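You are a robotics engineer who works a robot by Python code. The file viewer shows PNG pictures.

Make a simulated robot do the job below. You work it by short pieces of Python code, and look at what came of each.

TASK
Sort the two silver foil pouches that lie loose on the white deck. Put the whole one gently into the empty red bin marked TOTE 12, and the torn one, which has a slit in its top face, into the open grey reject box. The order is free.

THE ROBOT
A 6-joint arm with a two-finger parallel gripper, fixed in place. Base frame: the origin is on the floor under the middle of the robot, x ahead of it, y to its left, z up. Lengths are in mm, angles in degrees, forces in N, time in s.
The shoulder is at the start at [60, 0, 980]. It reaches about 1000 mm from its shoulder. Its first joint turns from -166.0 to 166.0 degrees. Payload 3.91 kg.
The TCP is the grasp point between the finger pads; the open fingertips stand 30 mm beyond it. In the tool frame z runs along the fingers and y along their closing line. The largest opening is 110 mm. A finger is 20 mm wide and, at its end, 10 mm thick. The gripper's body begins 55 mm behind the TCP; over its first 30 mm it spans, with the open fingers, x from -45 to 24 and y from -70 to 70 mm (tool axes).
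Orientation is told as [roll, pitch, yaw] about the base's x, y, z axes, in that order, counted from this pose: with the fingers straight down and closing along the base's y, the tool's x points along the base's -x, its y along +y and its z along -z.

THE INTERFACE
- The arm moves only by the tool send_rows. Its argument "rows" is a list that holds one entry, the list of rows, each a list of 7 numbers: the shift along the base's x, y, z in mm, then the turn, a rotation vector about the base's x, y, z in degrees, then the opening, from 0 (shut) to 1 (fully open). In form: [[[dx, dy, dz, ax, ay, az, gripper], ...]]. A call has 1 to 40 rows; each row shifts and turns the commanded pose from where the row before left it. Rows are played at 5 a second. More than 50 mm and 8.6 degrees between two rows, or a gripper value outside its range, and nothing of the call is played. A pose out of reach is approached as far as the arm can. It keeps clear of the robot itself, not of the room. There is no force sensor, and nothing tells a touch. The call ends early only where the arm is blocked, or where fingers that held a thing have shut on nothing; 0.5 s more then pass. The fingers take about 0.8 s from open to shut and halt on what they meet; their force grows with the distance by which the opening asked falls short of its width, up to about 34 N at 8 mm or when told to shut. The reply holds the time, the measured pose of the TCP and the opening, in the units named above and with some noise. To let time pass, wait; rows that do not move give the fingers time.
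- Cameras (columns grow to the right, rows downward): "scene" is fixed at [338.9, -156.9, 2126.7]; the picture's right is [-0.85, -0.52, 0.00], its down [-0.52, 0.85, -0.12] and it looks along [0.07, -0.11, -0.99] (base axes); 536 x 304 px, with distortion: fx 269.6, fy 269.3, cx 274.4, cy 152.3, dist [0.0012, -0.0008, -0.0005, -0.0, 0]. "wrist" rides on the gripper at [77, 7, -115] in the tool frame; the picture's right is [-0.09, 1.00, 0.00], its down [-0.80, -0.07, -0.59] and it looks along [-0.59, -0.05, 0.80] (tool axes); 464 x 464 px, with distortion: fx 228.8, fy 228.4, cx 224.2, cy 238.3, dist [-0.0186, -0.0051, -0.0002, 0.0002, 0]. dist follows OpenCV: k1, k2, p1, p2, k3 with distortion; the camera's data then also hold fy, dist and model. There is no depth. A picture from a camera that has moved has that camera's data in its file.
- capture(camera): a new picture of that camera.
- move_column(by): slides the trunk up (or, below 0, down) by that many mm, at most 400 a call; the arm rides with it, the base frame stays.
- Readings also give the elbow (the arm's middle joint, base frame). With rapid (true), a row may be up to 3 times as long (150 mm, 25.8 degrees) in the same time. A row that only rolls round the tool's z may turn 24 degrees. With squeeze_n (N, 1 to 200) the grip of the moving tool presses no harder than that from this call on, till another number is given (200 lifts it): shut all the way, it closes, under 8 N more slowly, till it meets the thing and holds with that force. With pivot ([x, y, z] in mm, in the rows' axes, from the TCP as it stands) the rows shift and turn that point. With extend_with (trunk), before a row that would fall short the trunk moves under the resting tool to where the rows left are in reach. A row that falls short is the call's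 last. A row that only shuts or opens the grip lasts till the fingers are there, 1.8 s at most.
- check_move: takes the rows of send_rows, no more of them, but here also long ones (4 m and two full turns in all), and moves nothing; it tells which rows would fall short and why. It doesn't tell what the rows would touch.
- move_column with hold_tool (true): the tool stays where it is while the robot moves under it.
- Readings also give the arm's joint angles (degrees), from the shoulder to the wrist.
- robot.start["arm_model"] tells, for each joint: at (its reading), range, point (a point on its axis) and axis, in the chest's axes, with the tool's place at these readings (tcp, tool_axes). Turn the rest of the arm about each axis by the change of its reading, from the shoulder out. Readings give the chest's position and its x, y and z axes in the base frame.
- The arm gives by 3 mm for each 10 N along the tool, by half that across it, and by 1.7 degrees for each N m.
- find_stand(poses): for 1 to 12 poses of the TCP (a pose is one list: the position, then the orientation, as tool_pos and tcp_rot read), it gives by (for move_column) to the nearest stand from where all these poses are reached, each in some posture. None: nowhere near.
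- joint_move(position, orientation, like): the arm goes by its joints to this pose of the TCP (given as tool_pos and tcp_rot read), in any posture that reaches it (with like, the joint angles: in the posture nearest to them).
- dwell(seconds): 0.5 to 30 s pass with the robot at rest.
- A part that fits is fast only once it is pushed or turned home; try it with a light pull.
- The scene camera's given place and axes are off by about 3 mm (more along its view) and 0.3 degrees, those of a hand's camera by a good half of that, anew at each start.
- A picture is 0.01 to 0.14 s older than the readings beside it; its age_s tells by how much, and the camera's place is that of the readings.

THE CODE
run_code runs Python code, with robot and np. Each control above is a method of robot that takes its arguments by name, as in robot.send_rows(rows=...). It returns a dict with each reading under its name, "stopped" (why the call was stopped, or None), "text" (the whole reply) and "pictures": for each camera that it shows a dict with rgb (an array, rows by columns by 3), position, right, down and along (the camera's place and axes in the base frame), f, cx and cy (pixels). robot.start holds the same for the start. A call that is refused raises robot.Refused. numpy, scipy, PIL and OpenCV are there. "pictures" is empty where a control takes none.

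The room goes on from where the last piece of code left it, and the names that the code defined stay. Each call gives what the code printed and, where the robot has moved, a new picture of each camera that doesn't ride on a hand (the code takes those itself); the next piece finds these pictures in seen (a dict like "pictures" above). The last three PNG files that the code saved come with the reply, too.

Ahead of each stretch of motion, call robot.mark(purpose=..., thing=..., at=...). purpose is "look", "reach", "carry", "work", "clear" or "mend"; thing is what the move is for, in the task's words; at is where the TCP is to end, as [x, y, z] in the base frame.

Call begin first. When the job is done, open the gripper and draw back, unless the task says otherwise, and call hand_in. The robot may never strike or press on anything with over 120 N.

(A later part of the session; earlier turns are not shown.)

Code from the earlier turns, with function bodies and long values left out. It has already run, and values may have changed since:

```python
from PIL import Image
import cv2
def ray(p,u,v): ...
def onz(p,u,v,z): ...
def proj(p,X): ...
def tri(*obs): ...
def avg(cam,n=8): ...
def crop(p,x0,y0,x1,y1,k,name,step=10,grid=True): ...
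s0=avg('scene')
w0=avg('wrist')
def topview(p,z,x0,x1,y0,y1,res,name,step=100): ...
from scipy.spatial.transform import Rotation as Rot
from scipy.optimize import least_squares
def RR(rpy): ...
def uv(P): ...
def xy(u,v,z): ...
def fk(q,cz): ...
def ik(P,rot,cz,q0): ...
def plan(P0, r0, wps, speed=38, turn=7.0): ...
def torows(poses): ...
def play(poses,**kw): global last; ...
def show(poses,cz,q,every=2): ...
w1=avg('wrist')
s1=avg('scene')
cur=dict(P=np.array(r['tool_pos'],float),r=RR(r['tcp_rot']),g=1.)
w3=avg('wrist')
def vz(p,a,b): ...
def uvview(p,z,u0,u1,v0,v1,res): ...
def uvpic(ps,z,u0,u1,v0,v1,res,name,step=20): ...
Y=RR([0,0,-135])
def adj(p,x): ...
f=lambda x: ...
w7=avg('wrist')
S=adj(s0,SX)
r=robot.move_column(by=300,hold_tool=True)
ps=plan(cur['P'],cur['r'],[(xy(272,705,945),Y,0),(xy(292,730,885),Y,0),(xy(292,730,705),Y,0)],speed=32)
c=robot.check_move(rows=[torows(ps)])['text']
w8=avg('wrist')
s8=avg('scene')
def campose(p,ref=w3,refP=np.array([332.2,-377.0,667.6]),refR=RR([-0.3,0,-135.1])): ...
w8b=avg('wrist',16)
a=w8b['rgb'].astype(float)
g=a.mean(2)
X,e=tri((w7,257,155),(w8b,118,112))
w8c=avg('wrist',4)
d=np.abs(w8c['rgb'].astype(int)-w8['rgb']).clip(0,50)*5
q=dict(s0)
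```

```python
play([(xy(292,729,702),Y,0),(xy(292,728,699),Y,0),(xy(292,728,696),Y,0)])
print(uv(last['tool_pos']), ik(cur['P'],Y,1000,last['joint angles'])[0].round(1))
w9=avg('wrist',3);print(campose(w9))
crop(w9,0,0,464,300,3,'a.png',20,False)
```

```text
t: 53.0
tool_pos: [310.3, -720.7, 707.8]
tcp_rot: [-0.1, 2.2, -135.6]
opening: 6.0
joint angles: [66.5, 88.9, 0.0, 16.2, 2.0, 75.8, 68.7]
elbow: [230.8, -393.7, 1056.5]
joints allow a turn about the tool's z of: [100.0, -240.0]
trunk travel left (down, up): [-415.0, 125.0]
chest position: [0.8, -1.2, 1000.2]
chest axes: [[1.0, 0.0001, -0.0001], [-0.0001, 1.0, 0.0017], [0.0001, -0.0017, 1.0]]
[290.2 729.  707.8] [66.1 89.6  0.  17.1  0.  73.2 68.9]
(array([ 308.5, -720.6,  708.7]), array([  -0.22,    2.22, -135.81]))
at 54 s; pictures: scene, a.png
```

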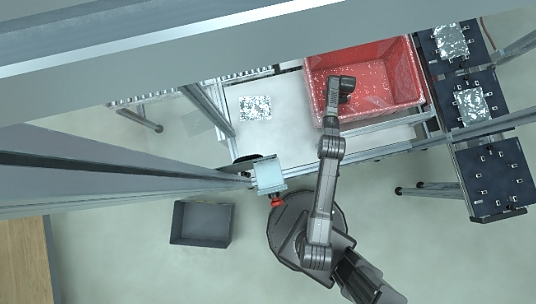

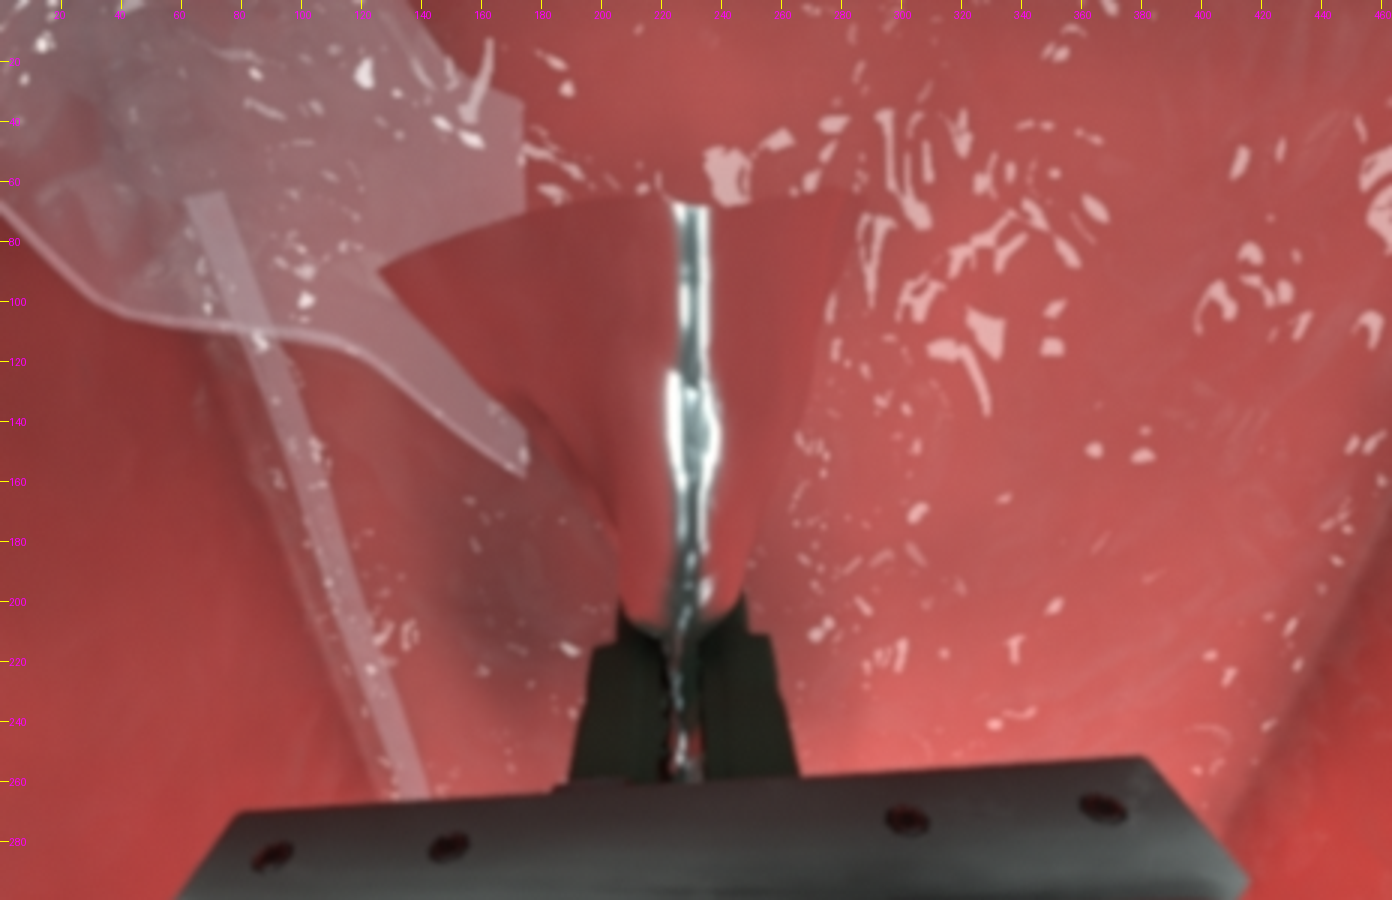

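```python
print(uv(w8b['position']),uv(w9['position']))
for q in ([66.3, 88.0, 0.0, 17.7, 1.0, 74.5, 68.8],[66.5, 88.9, 0.0, 16.2, 2.0, 75.8, 68.7]):
    k=fk(q,1000.2);a,b=uv(k['f0']),uv(k['f1'])
    print({n:uv(k[n]) for n in ('tcp','elbow','f0','f1')},[(a+(v-a[1])/(b[1]-a[1])*(b-a)).round(1) for v in (510,595)])
from scipy.ndimage import map_coordinates,gaussian_filter
def hp(p):
    g=p['rgb'][...,1].astype(float);return gaussian_filter(g,1.2)-gaussian_filter(g,8)
A,B=hp(w8b),hp(w9)
U,V=np.meshgrid(np.arange(60,440,2),np.arange(10,245,2));m=~((U>115)&(U<295)&(V>58)&(V<135))&~((U>180)&(U<275)&(V>58));U,V=U[m],V[m]
PP=np.array([onz(w8b,u,v,630) for u,v in zip(U,V)]);a=A[V,U]
def ff(x):
    p=proj(adj(w9,x),PP);return map_coordinates(B,[p[:,1],p[:,0]],order=1,mode='nearest')-a
so=least_squares(ff,np.zeros(6)+.01,diff_step=None,loss='soft_l1',f_scale=3);print(so.x.round(2),uv(adj(w9,so.x)['position']),campose(adj(w9,so.x)))
s9=avg('scene',3)
crop(s9,300,60,380,160,11,'a.png',10,False)
crop(s1,220,180,340,290,9,'b.png',10,False)
```

```text
[216.  735.6 826.1] [217.7 737.2 826.7]
{'tcp': array([291.2, 728.2, 713.6]), 'elbow': array([ 113. ,  441.2, 1065.3]), 'f0': array([148.5, 532. , 986. ]), 'f1': array([234.2, 751.5, 919.6])} [array([139.9, 510. , 992.7]), array([173.1, 595. , 966.9])]
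{'tcp': array([290.2, 728. , 709.4]), 'elbow': array([ 114.8,  441.6, 1058.5]), 'f0': array([150.8, 533. , 980.2]), 'f1': array([237.5, 752.8, 916.4])} [array([141.7, 510. , 986.9]), array([175.3, 595. , 962.2])]
[-0.08  0.16  0.06 -0.75  0.78 -2.09] [217.7 736.1 824.6] (array([ 307.5, -720. ,  706.9]), array([  -0.28,    2.05, -135.76]))
at 57 s; pictures: a.png, b.png
```

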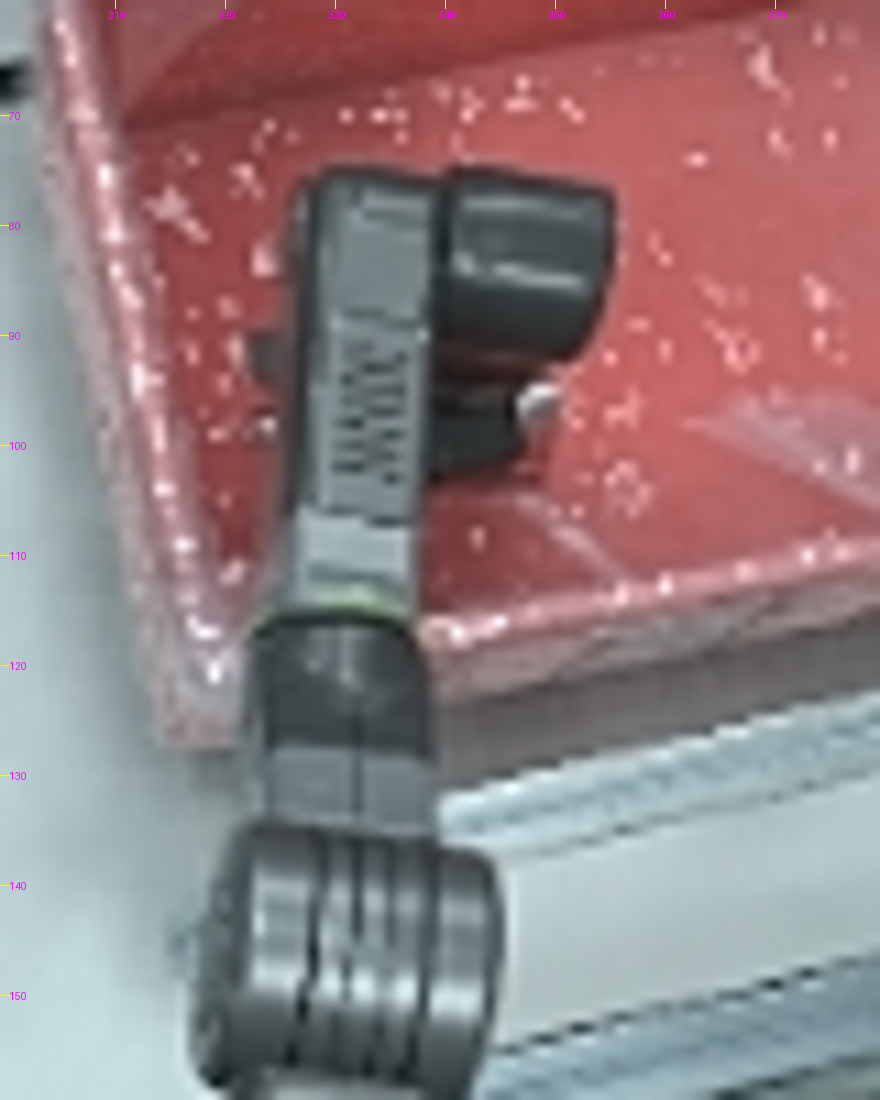

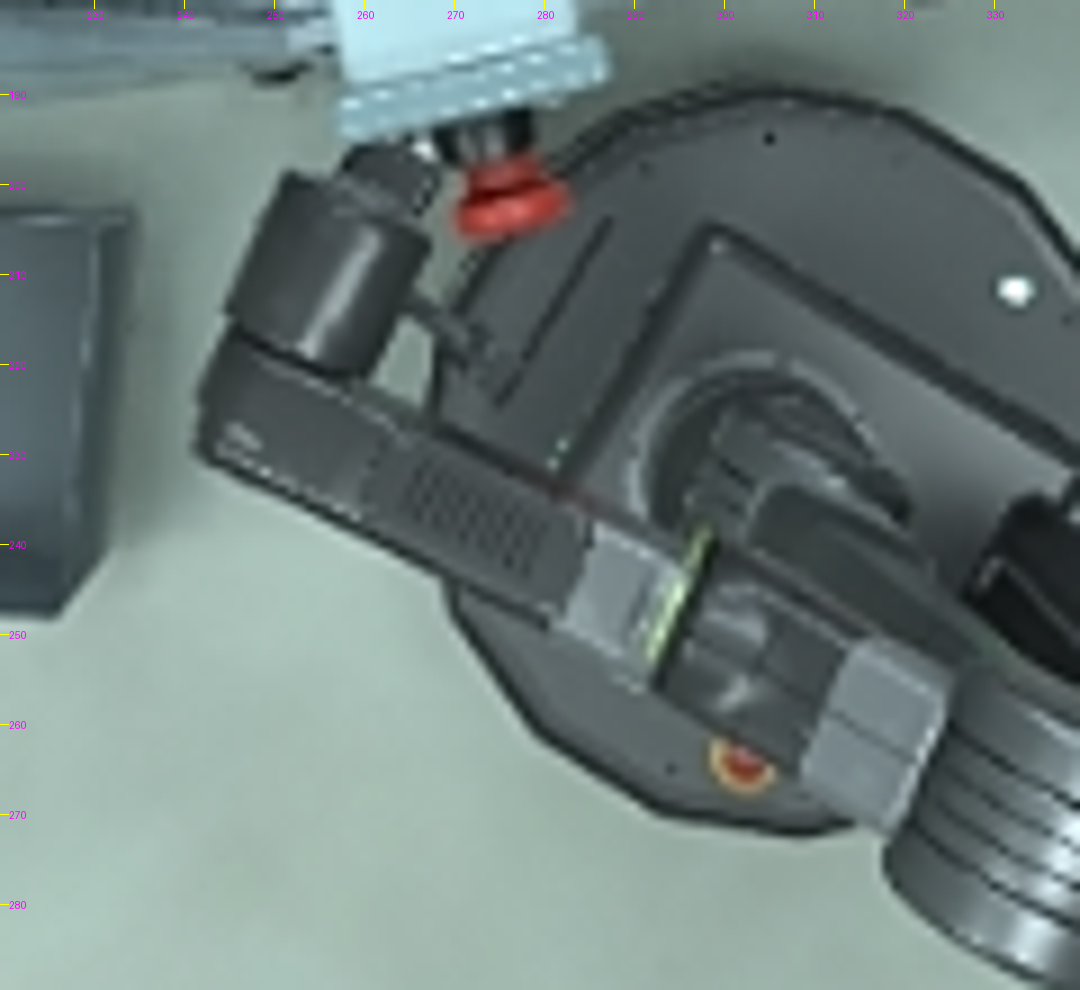

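```python
robot.mark(purpose='clear',thing='whole silver foil pouch',at=list(map(float,xy(292,729,712))))
play([(xy(292,729,703),Y,0),(xy(292,729,708),Y,0.12),(xy(292,729,709),Y,0.22),(xy(292,729,710),Y,0.34),(xy(292,729,711),Y,0.48),(xy(292,729,712),Y,0.64)])
print(uv(last['tool_pos']))
w10=avg('wrist',3);s10=avg('scene',3)
crop(w10,0,0,464,300,3,'a.png',20,False);crop(s10,300,60,380,160,9,'b.png',10,False)
```

```text
t: 58.8
tool_pos: [308.1, -722.0, 713.5]
tcp_rot: [-0.3, 0.0, -135.2]
opening: 69.9
joint angles: [66.1, 87.3, 0.0, 18.9, 0.0, 73.8, 69.2]
elbow: [229.9, -388.8, 1067.7]
joints allow a turn about the tool's z of: [100.0, -240.0]
trunk travel left (down, up): [-415.0, 125.0]
chest position: [1.2, -2.6, 1000.3]
chest axes: [[1.0, 0.0001, -0.0005], [-0.0001, 1.0, 0.0028], [0.0005, -0.0028, 1.0]]
[292.7 728.4 713.5]
at 59 s; pictures: scene, a.png, b.png
```

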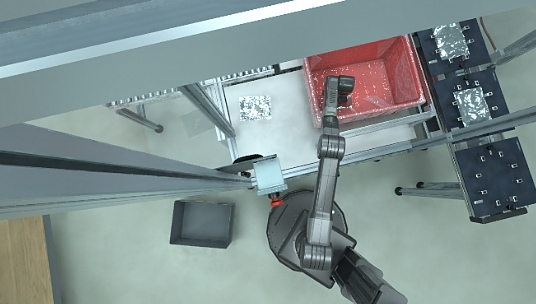

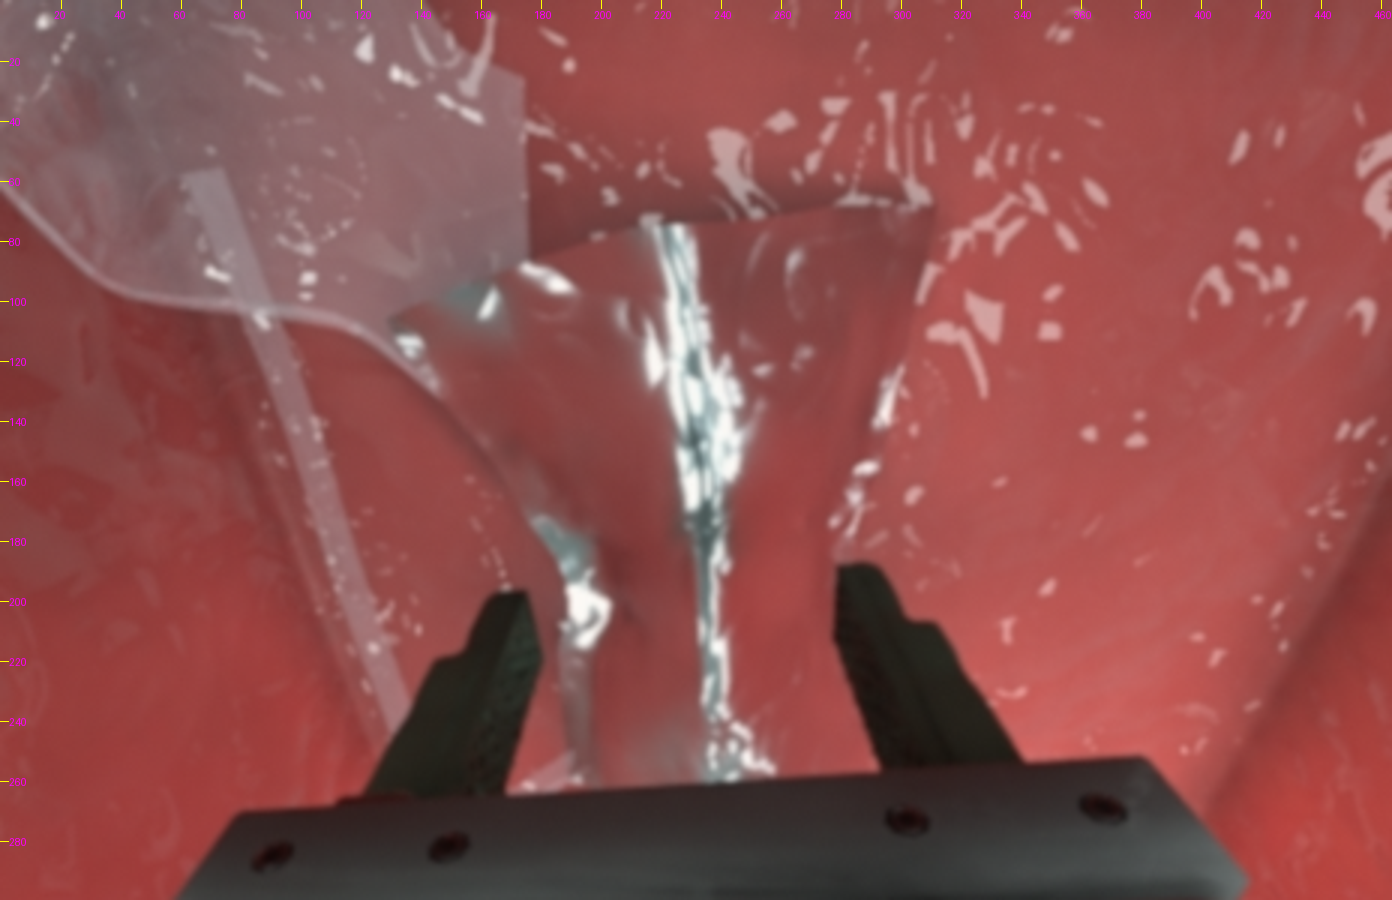

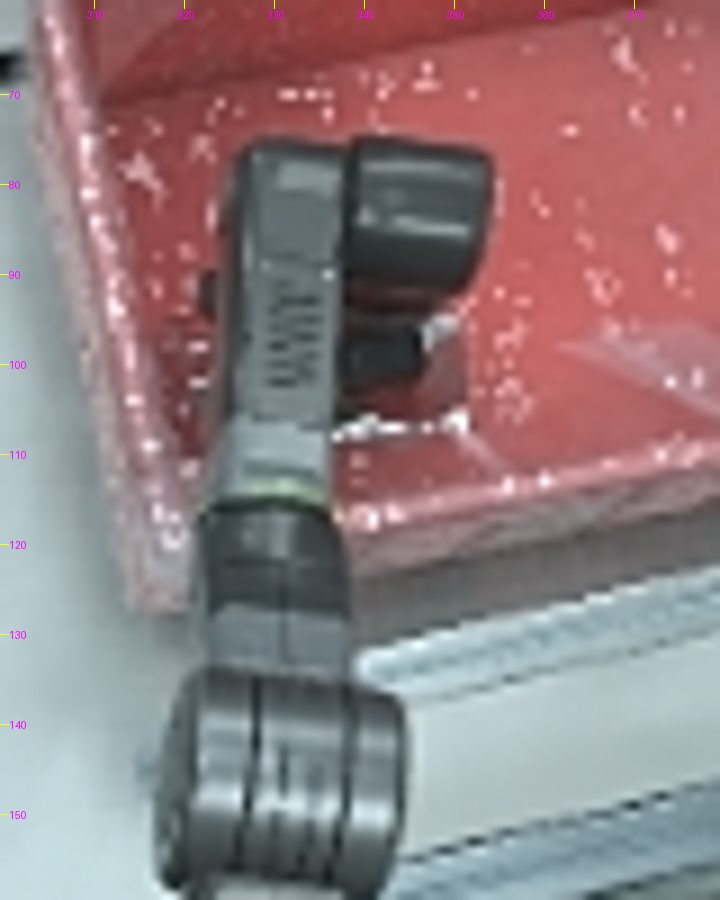

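```python
F=np.array([onz(S,*p,628) for p in [(238.3,96.4),(270,94.5),(271.5,119),(239.3,120.5)]])
print(F.round(1),F.mean(0),uv(F.mean(0)))
print(tri((w0,86,204),(w1,18.5,273),(S,271.5,119)),tri((w0,94.5,231.5),(w1,38,306),(S,257.5,108.3)))
dl=(F[1]-F[0]+F[2]-F[3]);print('yaw',np.degrees(np.arctan2(dl[1],dl[0])))
for p in [(253,161),(253,168.3)]:
    o,d=ray(S,*p);vv=np.array([1,-1,0])/2**.5
    print('plate',[uv(o+d*(v-o@vv)/(d@vv)) for v in (420,425)])
FC=F.mean(0);Y2=RR([0,0,np.degrees(np.arctan2(dl[1],dl[0]))])
psA=plan(cur['P'],cur['r'],[(xy(290,726,860),Y,.8),(xy(255,695,922),Y,1),(xy(170,630,928),Y,1)])
show(psA,1000,last['joint angles'],3)
psB=plan(xy(170,630,928),Y,[(xy(60,630,918),RR([0,0,-137]),1),(xy(-50,705,825),RR([0,0,-141]),1),(np.r_[FC[:2]-[8,-2],715],Y2,1),(np.r_[FC[:2],675],Y2,1)])
show(psB,715,last['joint angles'],1)
```

```text
[[ 789.9 -468.9  628. ]
 [ 640.1 -574.   628. ]
 [ 556.8 -455.8  628. ]
 [ 708.7 -352.2  628. ]] [ 673.87965927 -462.73291898  628.        ] [-149.3  803.7  628. ]
(array([ 560.1, -455.2,  621.2]), [0.9, 2.5, 3.0]) (array([ 657.2, -467.6,  626.1]), [2.5, 1.3, 1.3])
yaw -145.32630389351618
plate [array([-173.5,  420. , 1460.4]), array([-176.6,  425. , 1412. ])]
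plate [array([-194. ,  420. , 1228.4]), array([-198.6,  425. , 1163.3])]
0 [ 309. -722.  724.] [   0.    0. -135.] q [66. 87.  0. 18.  0. 75. 69.] e0 elb [ 233. -390. 1073.] f1 [ 368. -696.  929.]
3 [ 308. -720.  824.] [   0.    0. -135.] q [66. 78.  0. 21.  0. 81. 69.] e0 elb [ 227. -376. 1135.] f1 [ 368. -694. 1029.]
6 [ 311. -677.  921.] [   0.    0. -135.] q [64. 65.  0. 33.  0. 82. 71.] e0 elb [ 219. -333. 1226.] f1 [ 369. -649. 1126.]
9 [ 323. -578.  928.] [   0.    0. -135.] q [60. 52.  0. 57.  0. 70. 75.] e0 elb [ 217. -268. 1302.] f1 [ 379. -545. 1133.]
10 [ 325. -566.  928.] [   0.    0. -135.] q [59. 51.  0. 60.  0. 69. 76.] e0 elb [ 217. -260. 1309.] f1 [ 381. -532. 1133.]
0 [ 333. -555.  928.] [   0.    0. -135.] q [ 58.  43.   0.  28.   0. 109.  77.] e0 elb [ 198. -219. 1062.] f1 [ 388. -521. 1133.]
1 [ 348. -535.  927.] [   0.    0. -136.] q [ 56.  41.   0.  31.   0. 107.  80.] e0 elb [ 199. -203. 1071.] f1 [ 402. -499. 1132.]
2 [ 373. -507.  924.] [   0.    0. -136.] q [ 52.  39.   0.  35.   0. 106.  84.] e0 elb [ 203. -183. 1080.] f1 [ 424. -467. 1129.]
3 [ 404. -487.  918.] [   0.    0. -137.] q [ 48.  39.   0.  36.   0. 105.  89.] e0 elb [ 214. -174. 1080.] f1 [ 453. -444. 1123.]
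4 [ 437. -478.  903.] [   0.    0. -138.] q [ 46.  41.   0.  36.   0. 103.  92.] e0 elb [ 231. -174. 1073.] f1 [ 484. -432. 1108.]
5 [ 467. -471.  881.] [   0.    0. -139.] q [ 43.  43.   0.  36.   0. 101.  96.] e0 elb [ 247. -175. 1064.] f1 [ 512. -423. 1086.]
6 [ 496. -466.  857.] [   0.    0. -140.] q [41. 46.  0. 35.  0. 99. 99.] e0 elb [ 265. -178. 1052.] f1 [ 539. -417. 1062.]
7 [ 525. -464.  832.] [   0.    0. -141.] q [ 39.  49.   0.  33.   0.  98. 101.] e0 elb [ 285. -183. 1037.] f1 [ 566. -413. 1037.]
8 [ 555. -463.  810.] [   0.    0. -142.] q [ 38.  53.   0.  30.   0.  98. 104.] e0 elb [ 307. -189. 1016.] f1 [ 595. -411. 1015.]
9 [ 587. -462.  790.] [   0.    0. -143.] q [ 36.  57.   0.  24.   0.  99. 107.] e0 elb [ 331. -196.  990.] f1 [ 625. -409.  995.]
10 [ 619. -461.  769.] [   0.    0. -144.] q [ 34.  63.   0.  17.   0. 100. 110.] e0 elb [ 356. -202.  958.] f1 [ 656. -408.  974.]
11 [ 647. -461.  744.] [   0.    0. -145.] q [ 33.  68.   0.   9.   0. 103. 112.] e0 elb [ 380. -208.  920.] f1 [ 683. -406.  949.]
12 [ 667. -461.  712.] [   0.    0. -145.] q [ 32.  73.   0.   4.   0. 102. 113.] e0 elb [ 395. -212.  888.] f1 [ 702. -406.  917.]
13 [ 672. -462.  687.] [   0.    0. -145.] q [ 32.  75.   0.   5.   0. 100. 113.] e0 elb [ 400. -213.  878.] f1 [ 707. -407.  892.]
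14 [ 674. -463.  675.] [   0.    0. -145.] q [ 32.  75.   0.   6.   0.  99. 113.] e0 elb [ 401. -214.  874.] f1 [ 709. -408.  880.]
at 59 s; pictures: none, as the robot has not moved
```

```python
def ok(ps):
    c=robot.check_move(rows=[torows(ps)])['text'];print(c);return c.startswith('every')
robot.mark(purpose='clear',thing='whole silver foil pouch',at=list(map(float,xy(170,630,928))))
assert ok(psA)
play(psA);assert not last['stopped']
w11=avg('wrist',3)
robot.mark(purpose='reach',thing='torn silver foil pouch',at=[674.,-463.,655.])
r=robot.move_column(by=-260,hold_tool=True);print(r['text']);assert not r['stopped']
cur.update(P=np.array(r['tool_pos'],float))
psB=plan(cur['P'],cur['r'],[(xy(55,630,920),RR([0,0,-137]),1),(xy(-50,705,825),RR([0,0,-141]),1),(np.r_[FC[:2]-[12,-5],720],Y2,1),(np.r_[FC[:2],680],Y2,1)])
assert ok(psB)
play(psB)
w12=avg('wrist',4);s12=avg('scene',4)
crop(w11,0,0,464,300,2,'a.png',20,False);crop(w12,0,0,464,300,3,'b.png',20,False)
topview(w12,628,540,810,-600,-330,0.3,'c.png',50)
```

```text
every row is in reach
t: 61.6
tool_pos: [325.0, -564.4, 929.2]
tcp_rot: [0.1, -0.5, -135.0]
opening: 108.0
joint angles: [58.7, 50.4, 0.0, 60.8, -0.5, 68.5, 76.6]
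elbow: [216.2, -254.7, 1311.9]
joints allow a turn about the tool's z of: [90.0, -240.0]
trunk travel left (down, up): [-415.0, 125.0]
chest position: [0.7, -1.6, 1000.6]
chest axes: [[1.0, 0.0, -0.0006], [0.0001, 1.0, 0.002], [0.0006, -0.002, 1.0]]
t: 66.0
tool_pos: [324.7, -564.9, 929.6]
tcp_rot: [0.1, -0.4, -135.0]
opening: 108.0
joint angles: [58.7, 43.1, 0.0, 31.4, -0.4, 105.2, 76.3]
elbow: [192.3, -220.6, 1091.6]
trunk travel left (down, up): [-155.0, 385.0]
chest position: [-0.5, -2.0, 740.9]
chest axes: [[1.0, 0.0, -0.0005], [0.0, 1.0, 0.0019], [0.0005, -0.0019, 1.0]]
every row is in reach
t: 70.1
tool_pos: [673.2, -464.9, 680.7]
tcp_rot: [-0.1, -0.6, -145.1]
opening: 108.0
joint angles: [32.1, 75.0, 0.0, 9.2, -0.5, 95.9, 112.9]
elbow: [399.4, -214.0, 899.3]
joints allow a turn about the tool's z of: [60.0, -280.0]
trunk travel left (down, up): [-155.0, 385.0]
chest position: [1.2, -0.7, 740.2]
chest axes: [[1.0, 0.0, -0.0019], [0.0, 1.0, 0.0016], [0.0019, -0.0016, 1.0]]
at 70 s; pictures: scene, a.png, b.png, c.png
```

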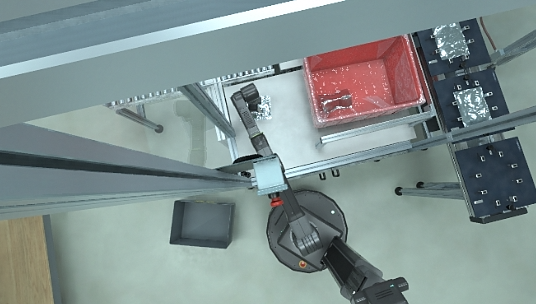

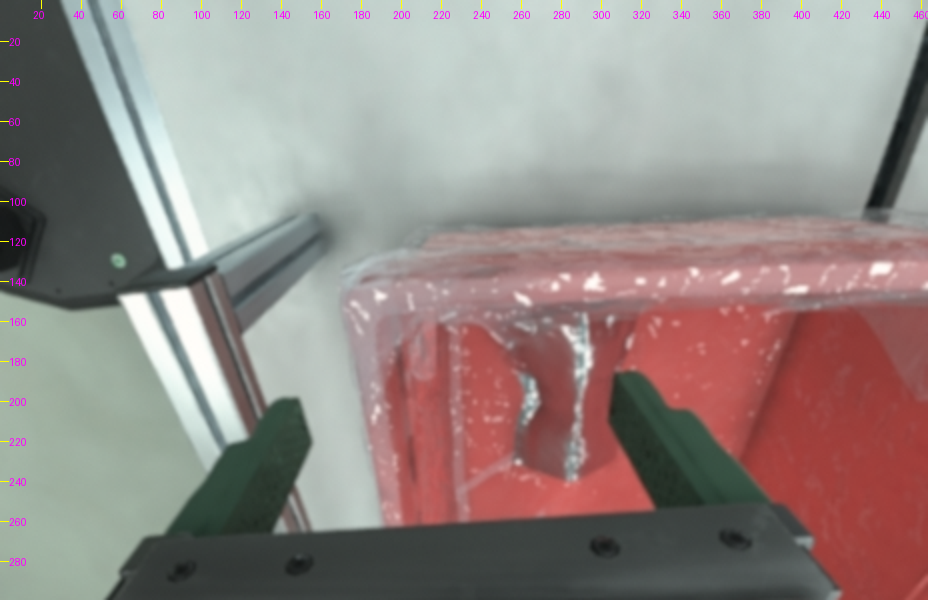

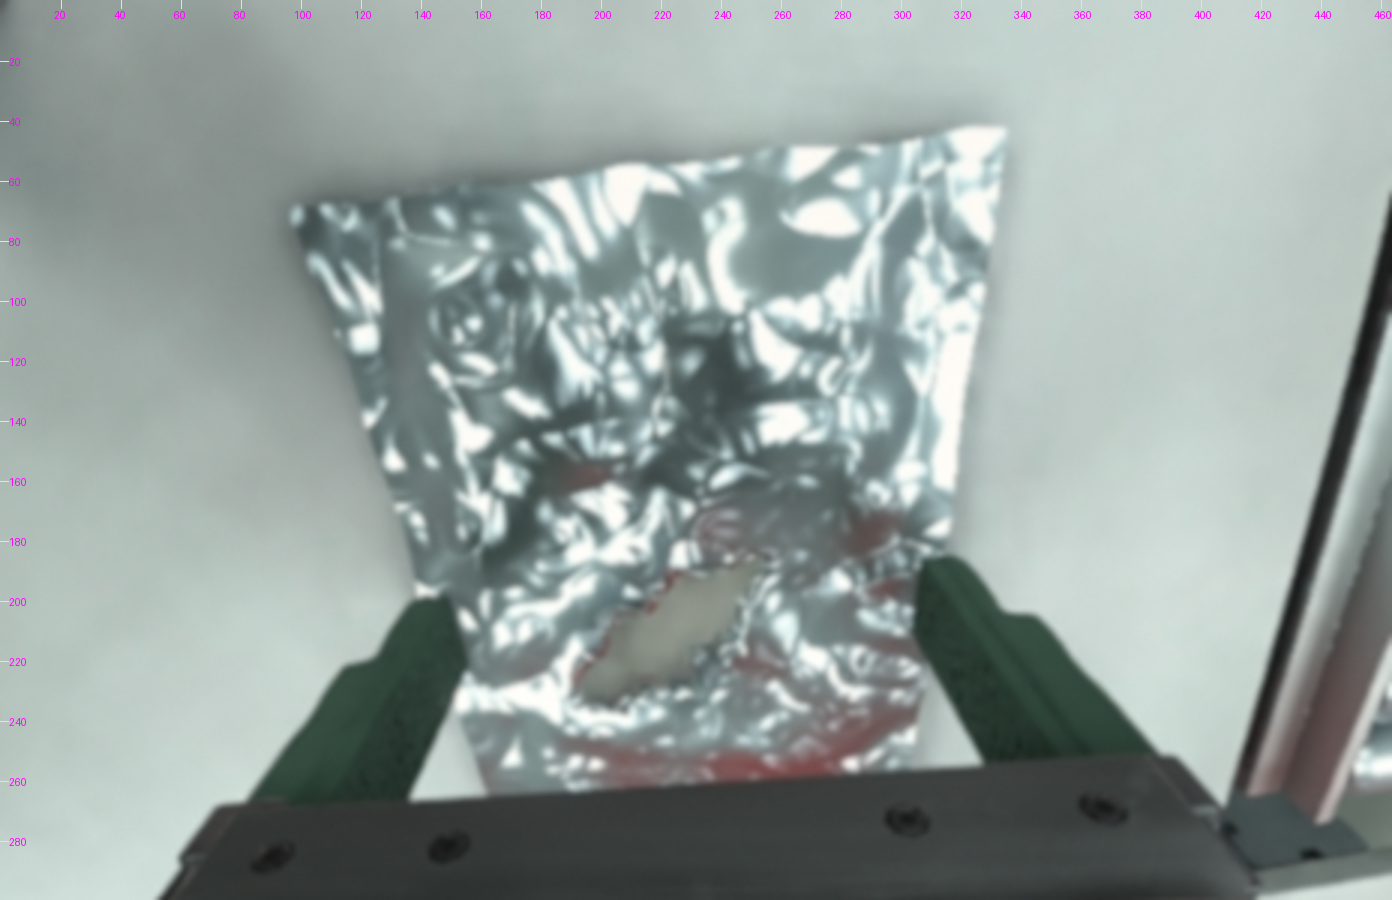

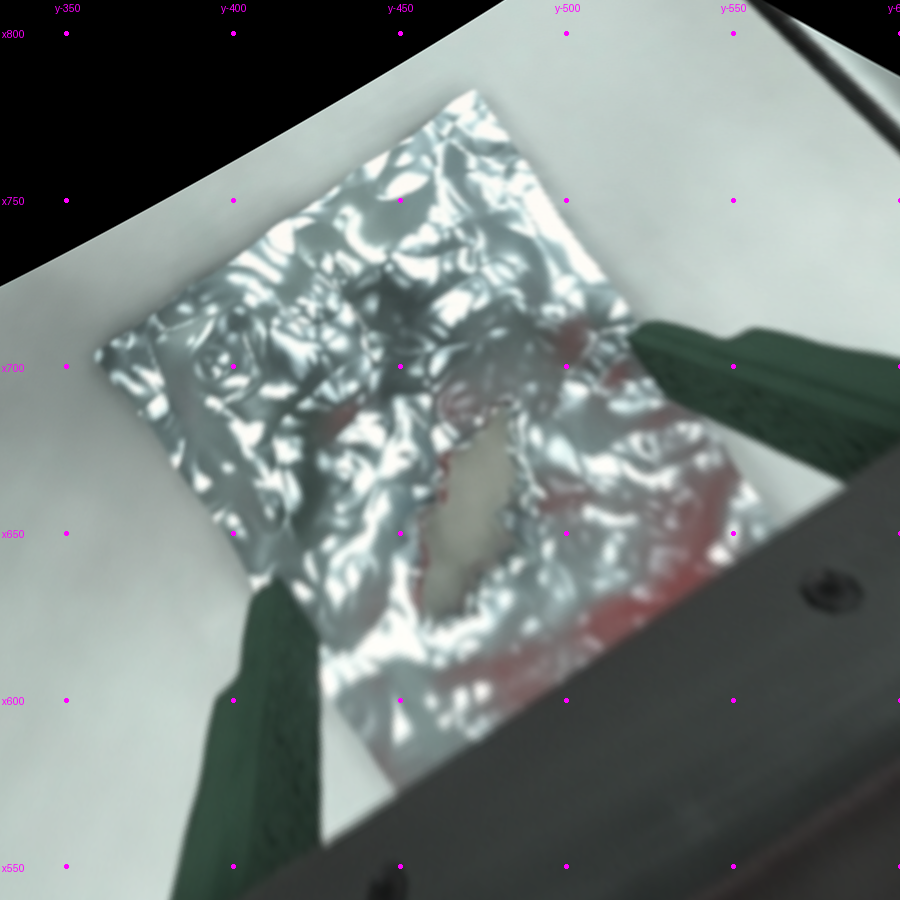

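```python
robot.mark(purpose='reach',thing='torn silver foil pouch',at=[671.,-465.,655.])
G=np.array([671.5,-463.7])
play([(np.r_[G+[1,.5],671],Y2,1),(np.r_[G,662],Y2,1),(np.r_[G,656],Y2,1),(np.r_[G,651.5],Y2,1)])
w13=avg('wrist',1)
if last['tool_pos'][2]>654:
    play([(np.r_[G,651.5],Y2,0.0),(np.r_[G,651.5],Y2,0.0),(np.r_[G,652.5],Y2,0.0),(np.r_[G,653.5],Y2,0.0)],squeeze_n=18)
w14=avg('wrist',2)
crop(w13,0,0,464,300,2,'a.png',20,False);crop(w14,0,0,464,300,3,'b.png',20,False)
```

```text
t: 71.1
tool_pos: [671.9, -463.9, 657.2]
tcp_rot: [0.0, -0.6, -145.1]
opening: 107.9
joint angles: [32.1, 74.8, 0.0, 13.4, -0.5, 91.8, 112.9]
elbow: [402.2, -213.7, 901.0]
joints allow a turn about the tool's z of: [60.0, -280.0]
trunk travel left (down, up): [-155.0, 385.0]
chest position: [0.8, -0.5, 740.4]
chest axes: [[1.0, -0.0001, -0.0013], [0.0001, 1.0, 0.0013], [0.0013, -0.0013, 1.0]]
t: 77.5
tool_pos: [672.4, -464.3, 657.3]
tcp_rot: [0.1, -0.1, -145.3]
opening: 3.3
joint angles: [32.2, 74.8, 0.0, 13.3, -0.3, 91.7, 113.1]
elbow: [402.2, -213.7, 901.0]
joints allow a turn about the tool's z of: [60.0, -280.0]
trunk travel left (down, up): [-155.0, 385.0]
chest position: [0.9, -0.5, 740.2]
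chest axes: [[1.0, -0.0001, -0.0015], [0.0001, 1.0, 0.0013], [0.0015, -0.0013, 1.0]]
at 78 s; pictures: scene, a.png, b.png
```

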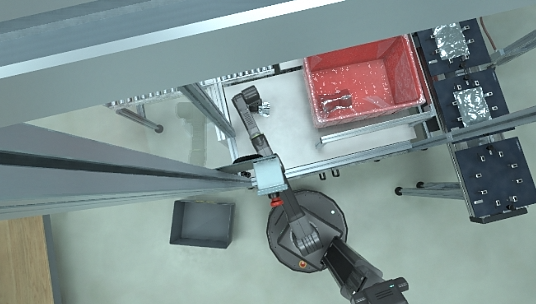

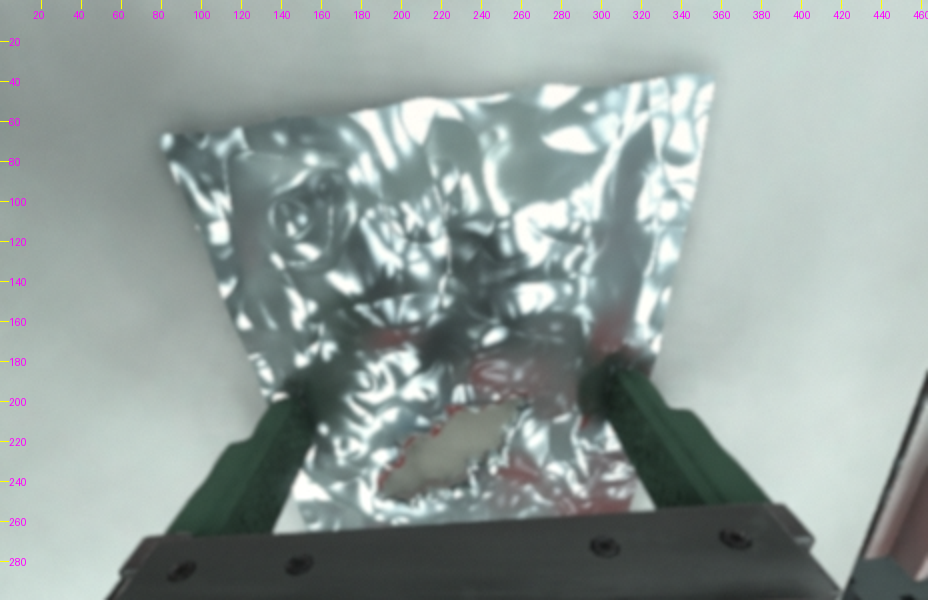

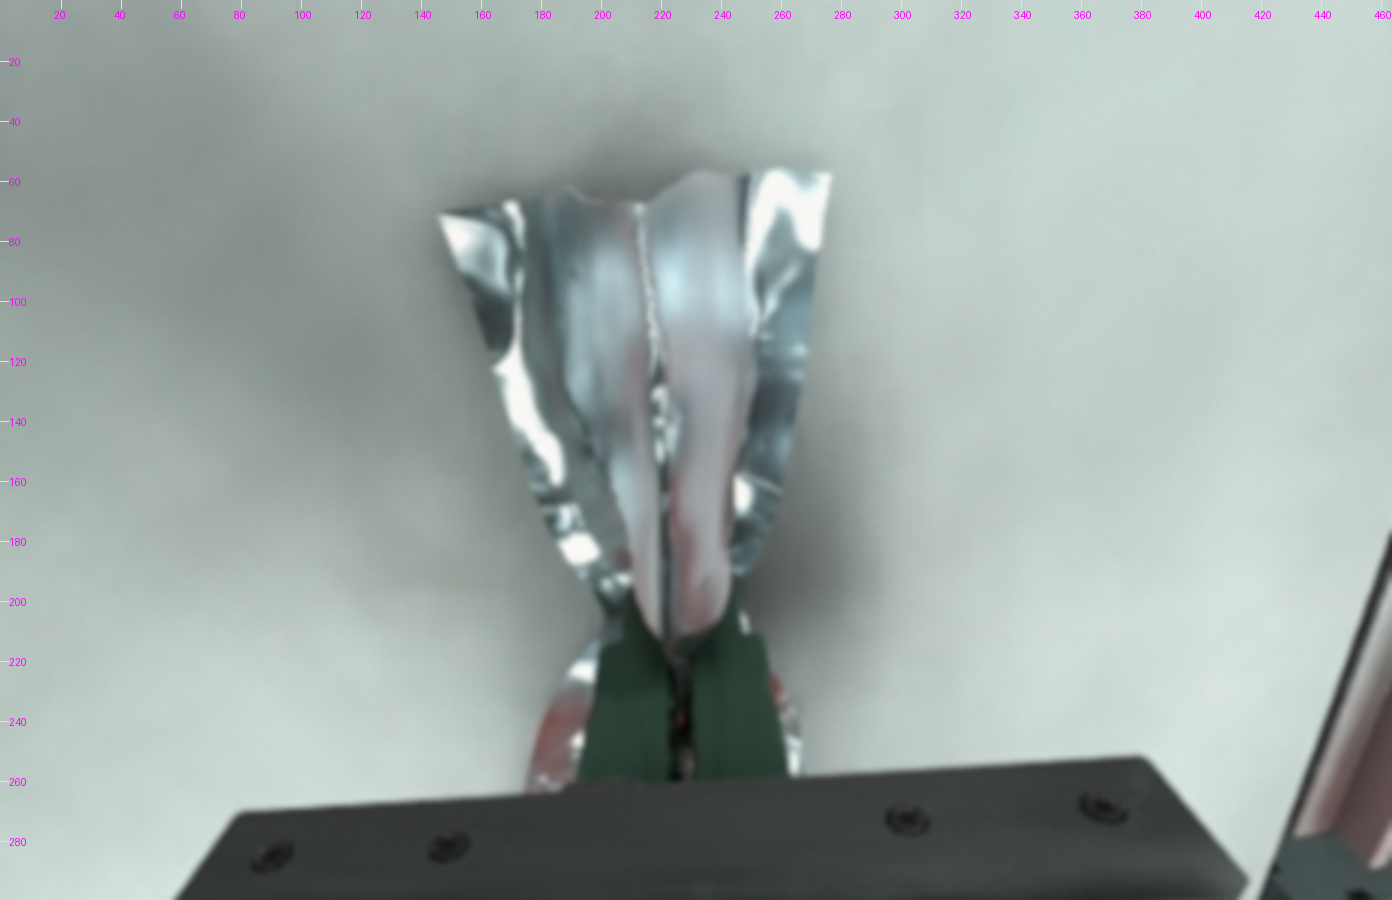

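```python
robot.mark(purpose='carry',thing='torn silver foil pouch',at=[603.,335.,108.])
ps=plan(cur['P'],cur['r'],[((655,-456,715),Y2,0),((570,-415,765),RR([0,0,-145]),0)],speed=32)
assert ok(ps);play(ps)
w15=avg('wrist',2);s15=avg('scene',2)
crop(w15,0,0,464,300,3,'a.png',20,False);crop(s15,150,70,350,270,5,'b.png',10,False)
psC=plan(cur['P'],cur['r'],[((430,-335,775),RR([0,0,-143]),0),((312,-185,775),RR([0,0,-132]),0),((300,-20,765),RR([0,0,-105]),0),((370,145,700),RR([0,0,-78]),0),((545,300,470),RR([0,0,-66]),0),((603,335,280),RR([0,0,-63]),0),((603,335,125),RR([0,0,-63]),0)],speed=38)
show(psC,740,last['joint angles'],2);print(len(psC));ok(psC)
```

```text
every row is in reach
t: 80.2
tool_pos: [571.2, -414.6, 765.3]
tcp_rot: [0.2, -0.1, -145.3]
opening: 2.8
joint angles: [33.3, 50.0, 0.0, 45.4, -0.4, 84.2, 112.0]
elbow: [308.3, -161.9, 1052.5]
joints allow a turn about the tool's z of: [60.0, -280.0]
trunk travel left (down, up): [-155.0, 385.0]
chest position: [0.8, -0.5, 740.2]
chest axes: [[1.0, 0.0, -0.0013], [0.0, 1.0, 0.0013], [0.0013, -0.0013, 1.0]]
0 [ 559. -411.  766.] [   0.    0. -145.] q [ 34.  49.   0.  48.   0.  84. 111.] e0 elb [ 302. -161. 1061.] f1 [ 595. -356.  971.]
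2 [ 503. -384.  771.] [   0.    0. -145.] q [ 35.  40.   0.  62.   0.  78. 110.] e0 elb [ 258. -137. 1100.] f1 [ 540. -331.  976.]
4 [ 441. -344.  775.] [   0.    0. -143.] q [ 35.  31.   0.  76.   0.  73. 109.] e0 elb [ 208. -103. 1134.] f1 [ 478. -290.  980.]
6 [ 385. -296.  775.] [   0.    0. -141.] q [ 34.  22.   0.  89.   0.  69. 107.] e0 elb [ 157.  -65. 1157.] f1 [ 421. -241.  980.]
8 [ 336. -240.  775.] [   0.    0. -137.] q [ 31.  13.   0. 100.   0.  66. 106.] e0 elb [ 103.  -26. 1170.] f1 [ 369. -184.  980.]
10 [ 310. -172.  775.] [   0.    0. -131.] q [ 22.   5.   0. 109.   0.  66. 108.] e0 elb [  49.    4. 1173.] f1 [ 335. -111.  980.]
12 [303. -98. 772.] [   0.    0. -119.] q [  8.  -1.   0. 115.   0.  66. 111.] e0 elb [   6.    7. 1170.] f1 [312. -33. 977.]
14 [300. -24. 765.] [   0.    0. -106.] q [-10.  -3.   0. 118.   0.  65. 116.] e0 elb [ -13.  -13. 1167.] f1 [289.  40. 970.]
16 [314.  46. 750.] [  0.   0. -94.] q [-25.   1.   0. 118.   0.  61. 118.] e0 elb [  22.  -17. 1171.] f1 [287. 105. 955.]
18 [346. 108. 723.] [  0.   0. -83.] q [-33.  10.   0. 114.   0.  56. 116.] e0 elb [  84.   16. 1172.] f1 [310. 162. 928.]
20 [382. 161. 687.] [  0.   0. -76.] q [-37.  21.   0. 108.   0.  51. 113.] e0 elb [ 146.   65. 1159.] f1 [343. 213. 892.]
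22 [423. 205. 644.] [  0.   0. -73.] q [-39.  32.   0. 102.   0.  47. 111.] e0 elb [ 204.  115. 1132.] f1 [382. 256. 849.]
24 [465. 242. 595.] [  0.   0. -70.] q [-39.  42.   0.  94.   0.  44. 109.] e0 elb [ 256.  158. 1093.] f1 [424. 292. 800.]
26 [505. 272. 540.] [  0.   0. -68.] q [-39.  52.   0.  85.   0.  43. 107.] e0 elb [ 301.  193. 1043.] f1 [464. 323. 745.]
28 [540. 297. 480.] [  0.   0. -66.] q [-38.  62.   0.  76.   0.  42. 105.] e0 elb [340. 221. 986.] f1 [500. 348. 685.]
30 [569. 315. 415.] [  0.   0. -65.] q [-38.  72.   0.  66.   0.  42. 103.] e0 elb [370. 242. 922.] f1 [529. 367. 620.]
32 [593. 330. 346.] [  0.   0. -63.] q [-38.  82.   0.  56.   0.  42. 101.] e0 elb [391. 256. 851.] f1 [554. 381. 551.]
34 [603. 335. 273.] [  0.   0. -63.] q [-38.  91.   0.  47.   0.  42. 101.] e0 elb [402. 263. 779.] f1 [563. 387. 478.]
36 [603. 335. 199.] [  0.   0. -63.] q [-38. 101.   0.  37.   0.  42. 101.] e0 elb [402. 263. 706.] f1 [563. 387. 404.]
38 [603. 335. 137.] [  0.   0. -63.] q [-38. 111.   0.  25.   0.  44. 101.] e0 elb [393. 256. 636.] f1 [563. 387. 342.]
39 [603. 335. 125.] [  0.   0. -63.] q [-38. 113.   0.  22.   0.  45. 101.] e0 elb [390. 254. 620.] f1 [563. 387. 330.]
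40
would fall short: row 15, 16 (row 15: the arm would meet the robot's body; short by 30.0 mm and 5.0 degrees; another posture of the arm reaches the last pose; with extend_with the robot looks for a place from which the rows are in reach)
at 82 s; pictures: scene, a.png, b.png
```

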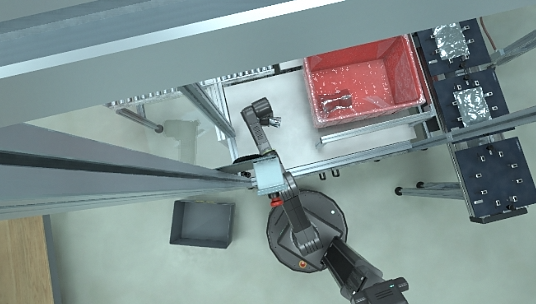

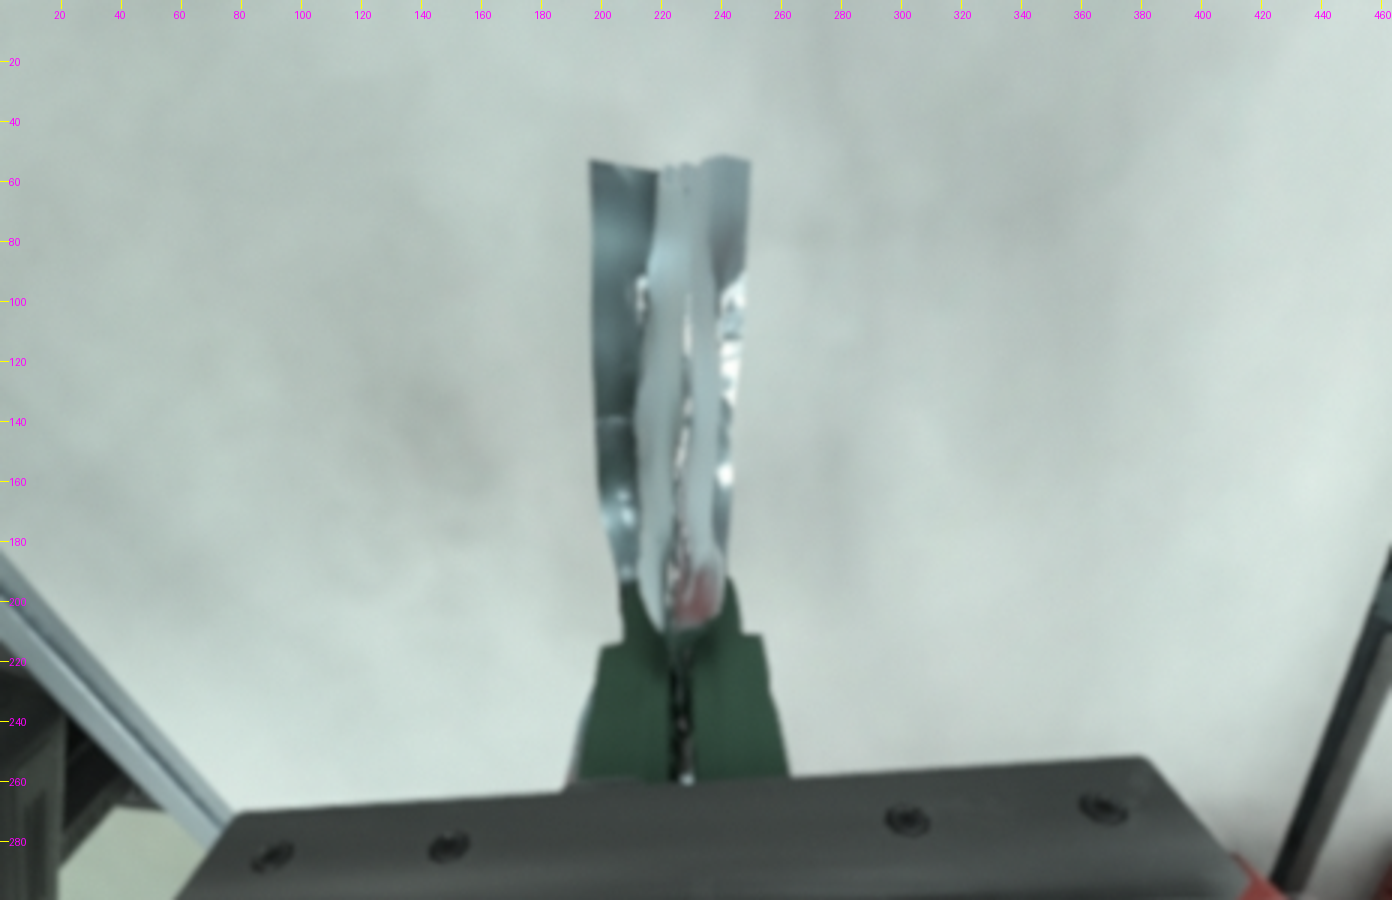

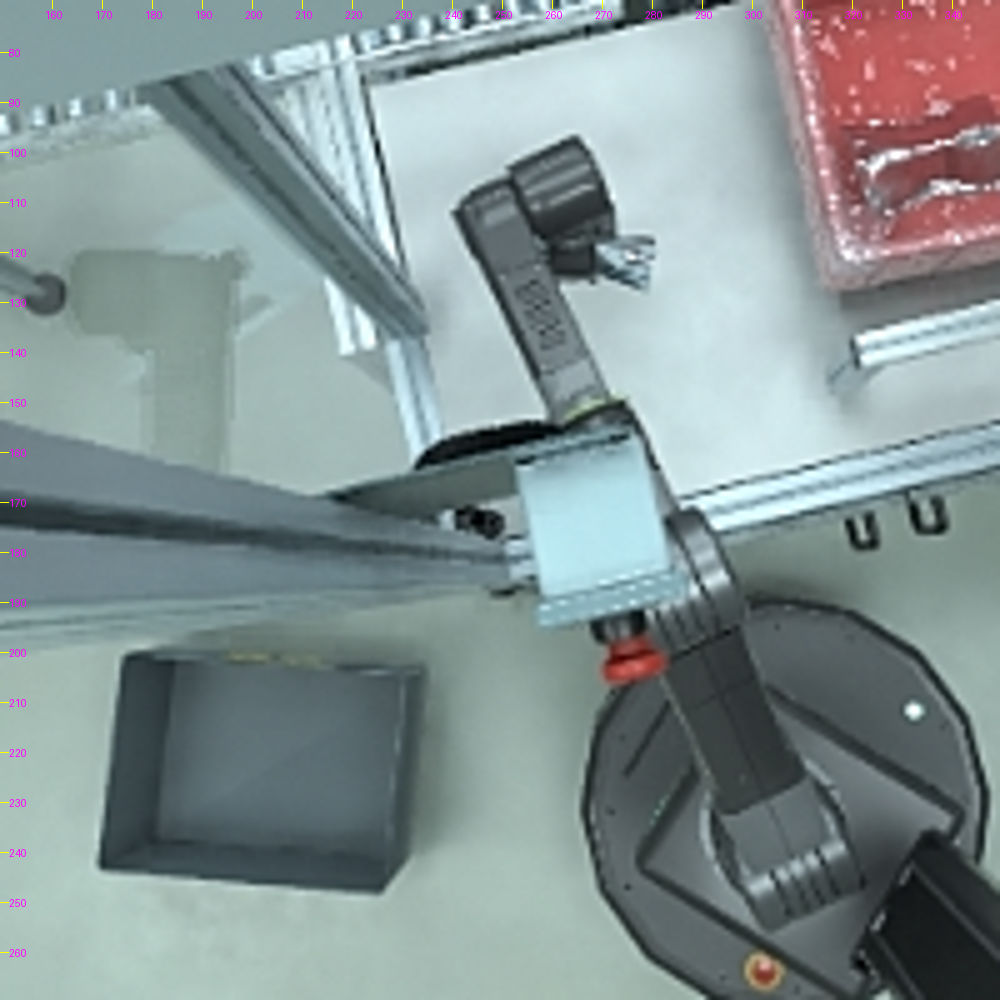

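```python
psC=plan(cur['P'],cur['r'],[((435,-335,775),RR([0,0,-141]),0),((328,-185,778),RR([0,0,-124]),0),((326,-20,775),RR([0,0,-98]),0),((378,145,705),RR([0,0,-76]),0),((545,300,470),RR([0,0,-66]),0),((600,333,280),RR([0,0,-63]),0),((600,333,112),RR([0,0,-63]),0)],speed=38)
print(len(psC));assert ok(psC)
robot.mark(purpose='carry',thing='torn silver foil pouch',at=[600.,333.,112.])
play(psC)
w16=avg('wrist',2);s16=avg('scene',2)
crop(w16,0,0,464,464,2,'a.png',20,False);crop(s16,150,150,350,290,6,'b.png',10,False)
```

```text
39
every row is in reach
t: 93.7
tool_pos: [598.1, 333.4, 113.3]
tcp_rot: [0.0, -0.3, -63.2]
opening: 2.8
joint angles: [-37.8, 114.0, 0.0, 21.9, -0.5, 44.1, 101.4]
elbow: [387.4, 254.2, 612.5]
joints allow a turn about the tool's z of: [70.0, -270.0]
trunk travel left (down, up): [-155.0, 385.0]
chest position: [2.1, 1.8, 740.6]
chest axes: [[1.0, 0.0, -0.0016], [0.0, 1.0, -0.0015], [0.0016, 0.0015, 1.0]]
at 94 s; pictures: scene, a.png, b.png
```

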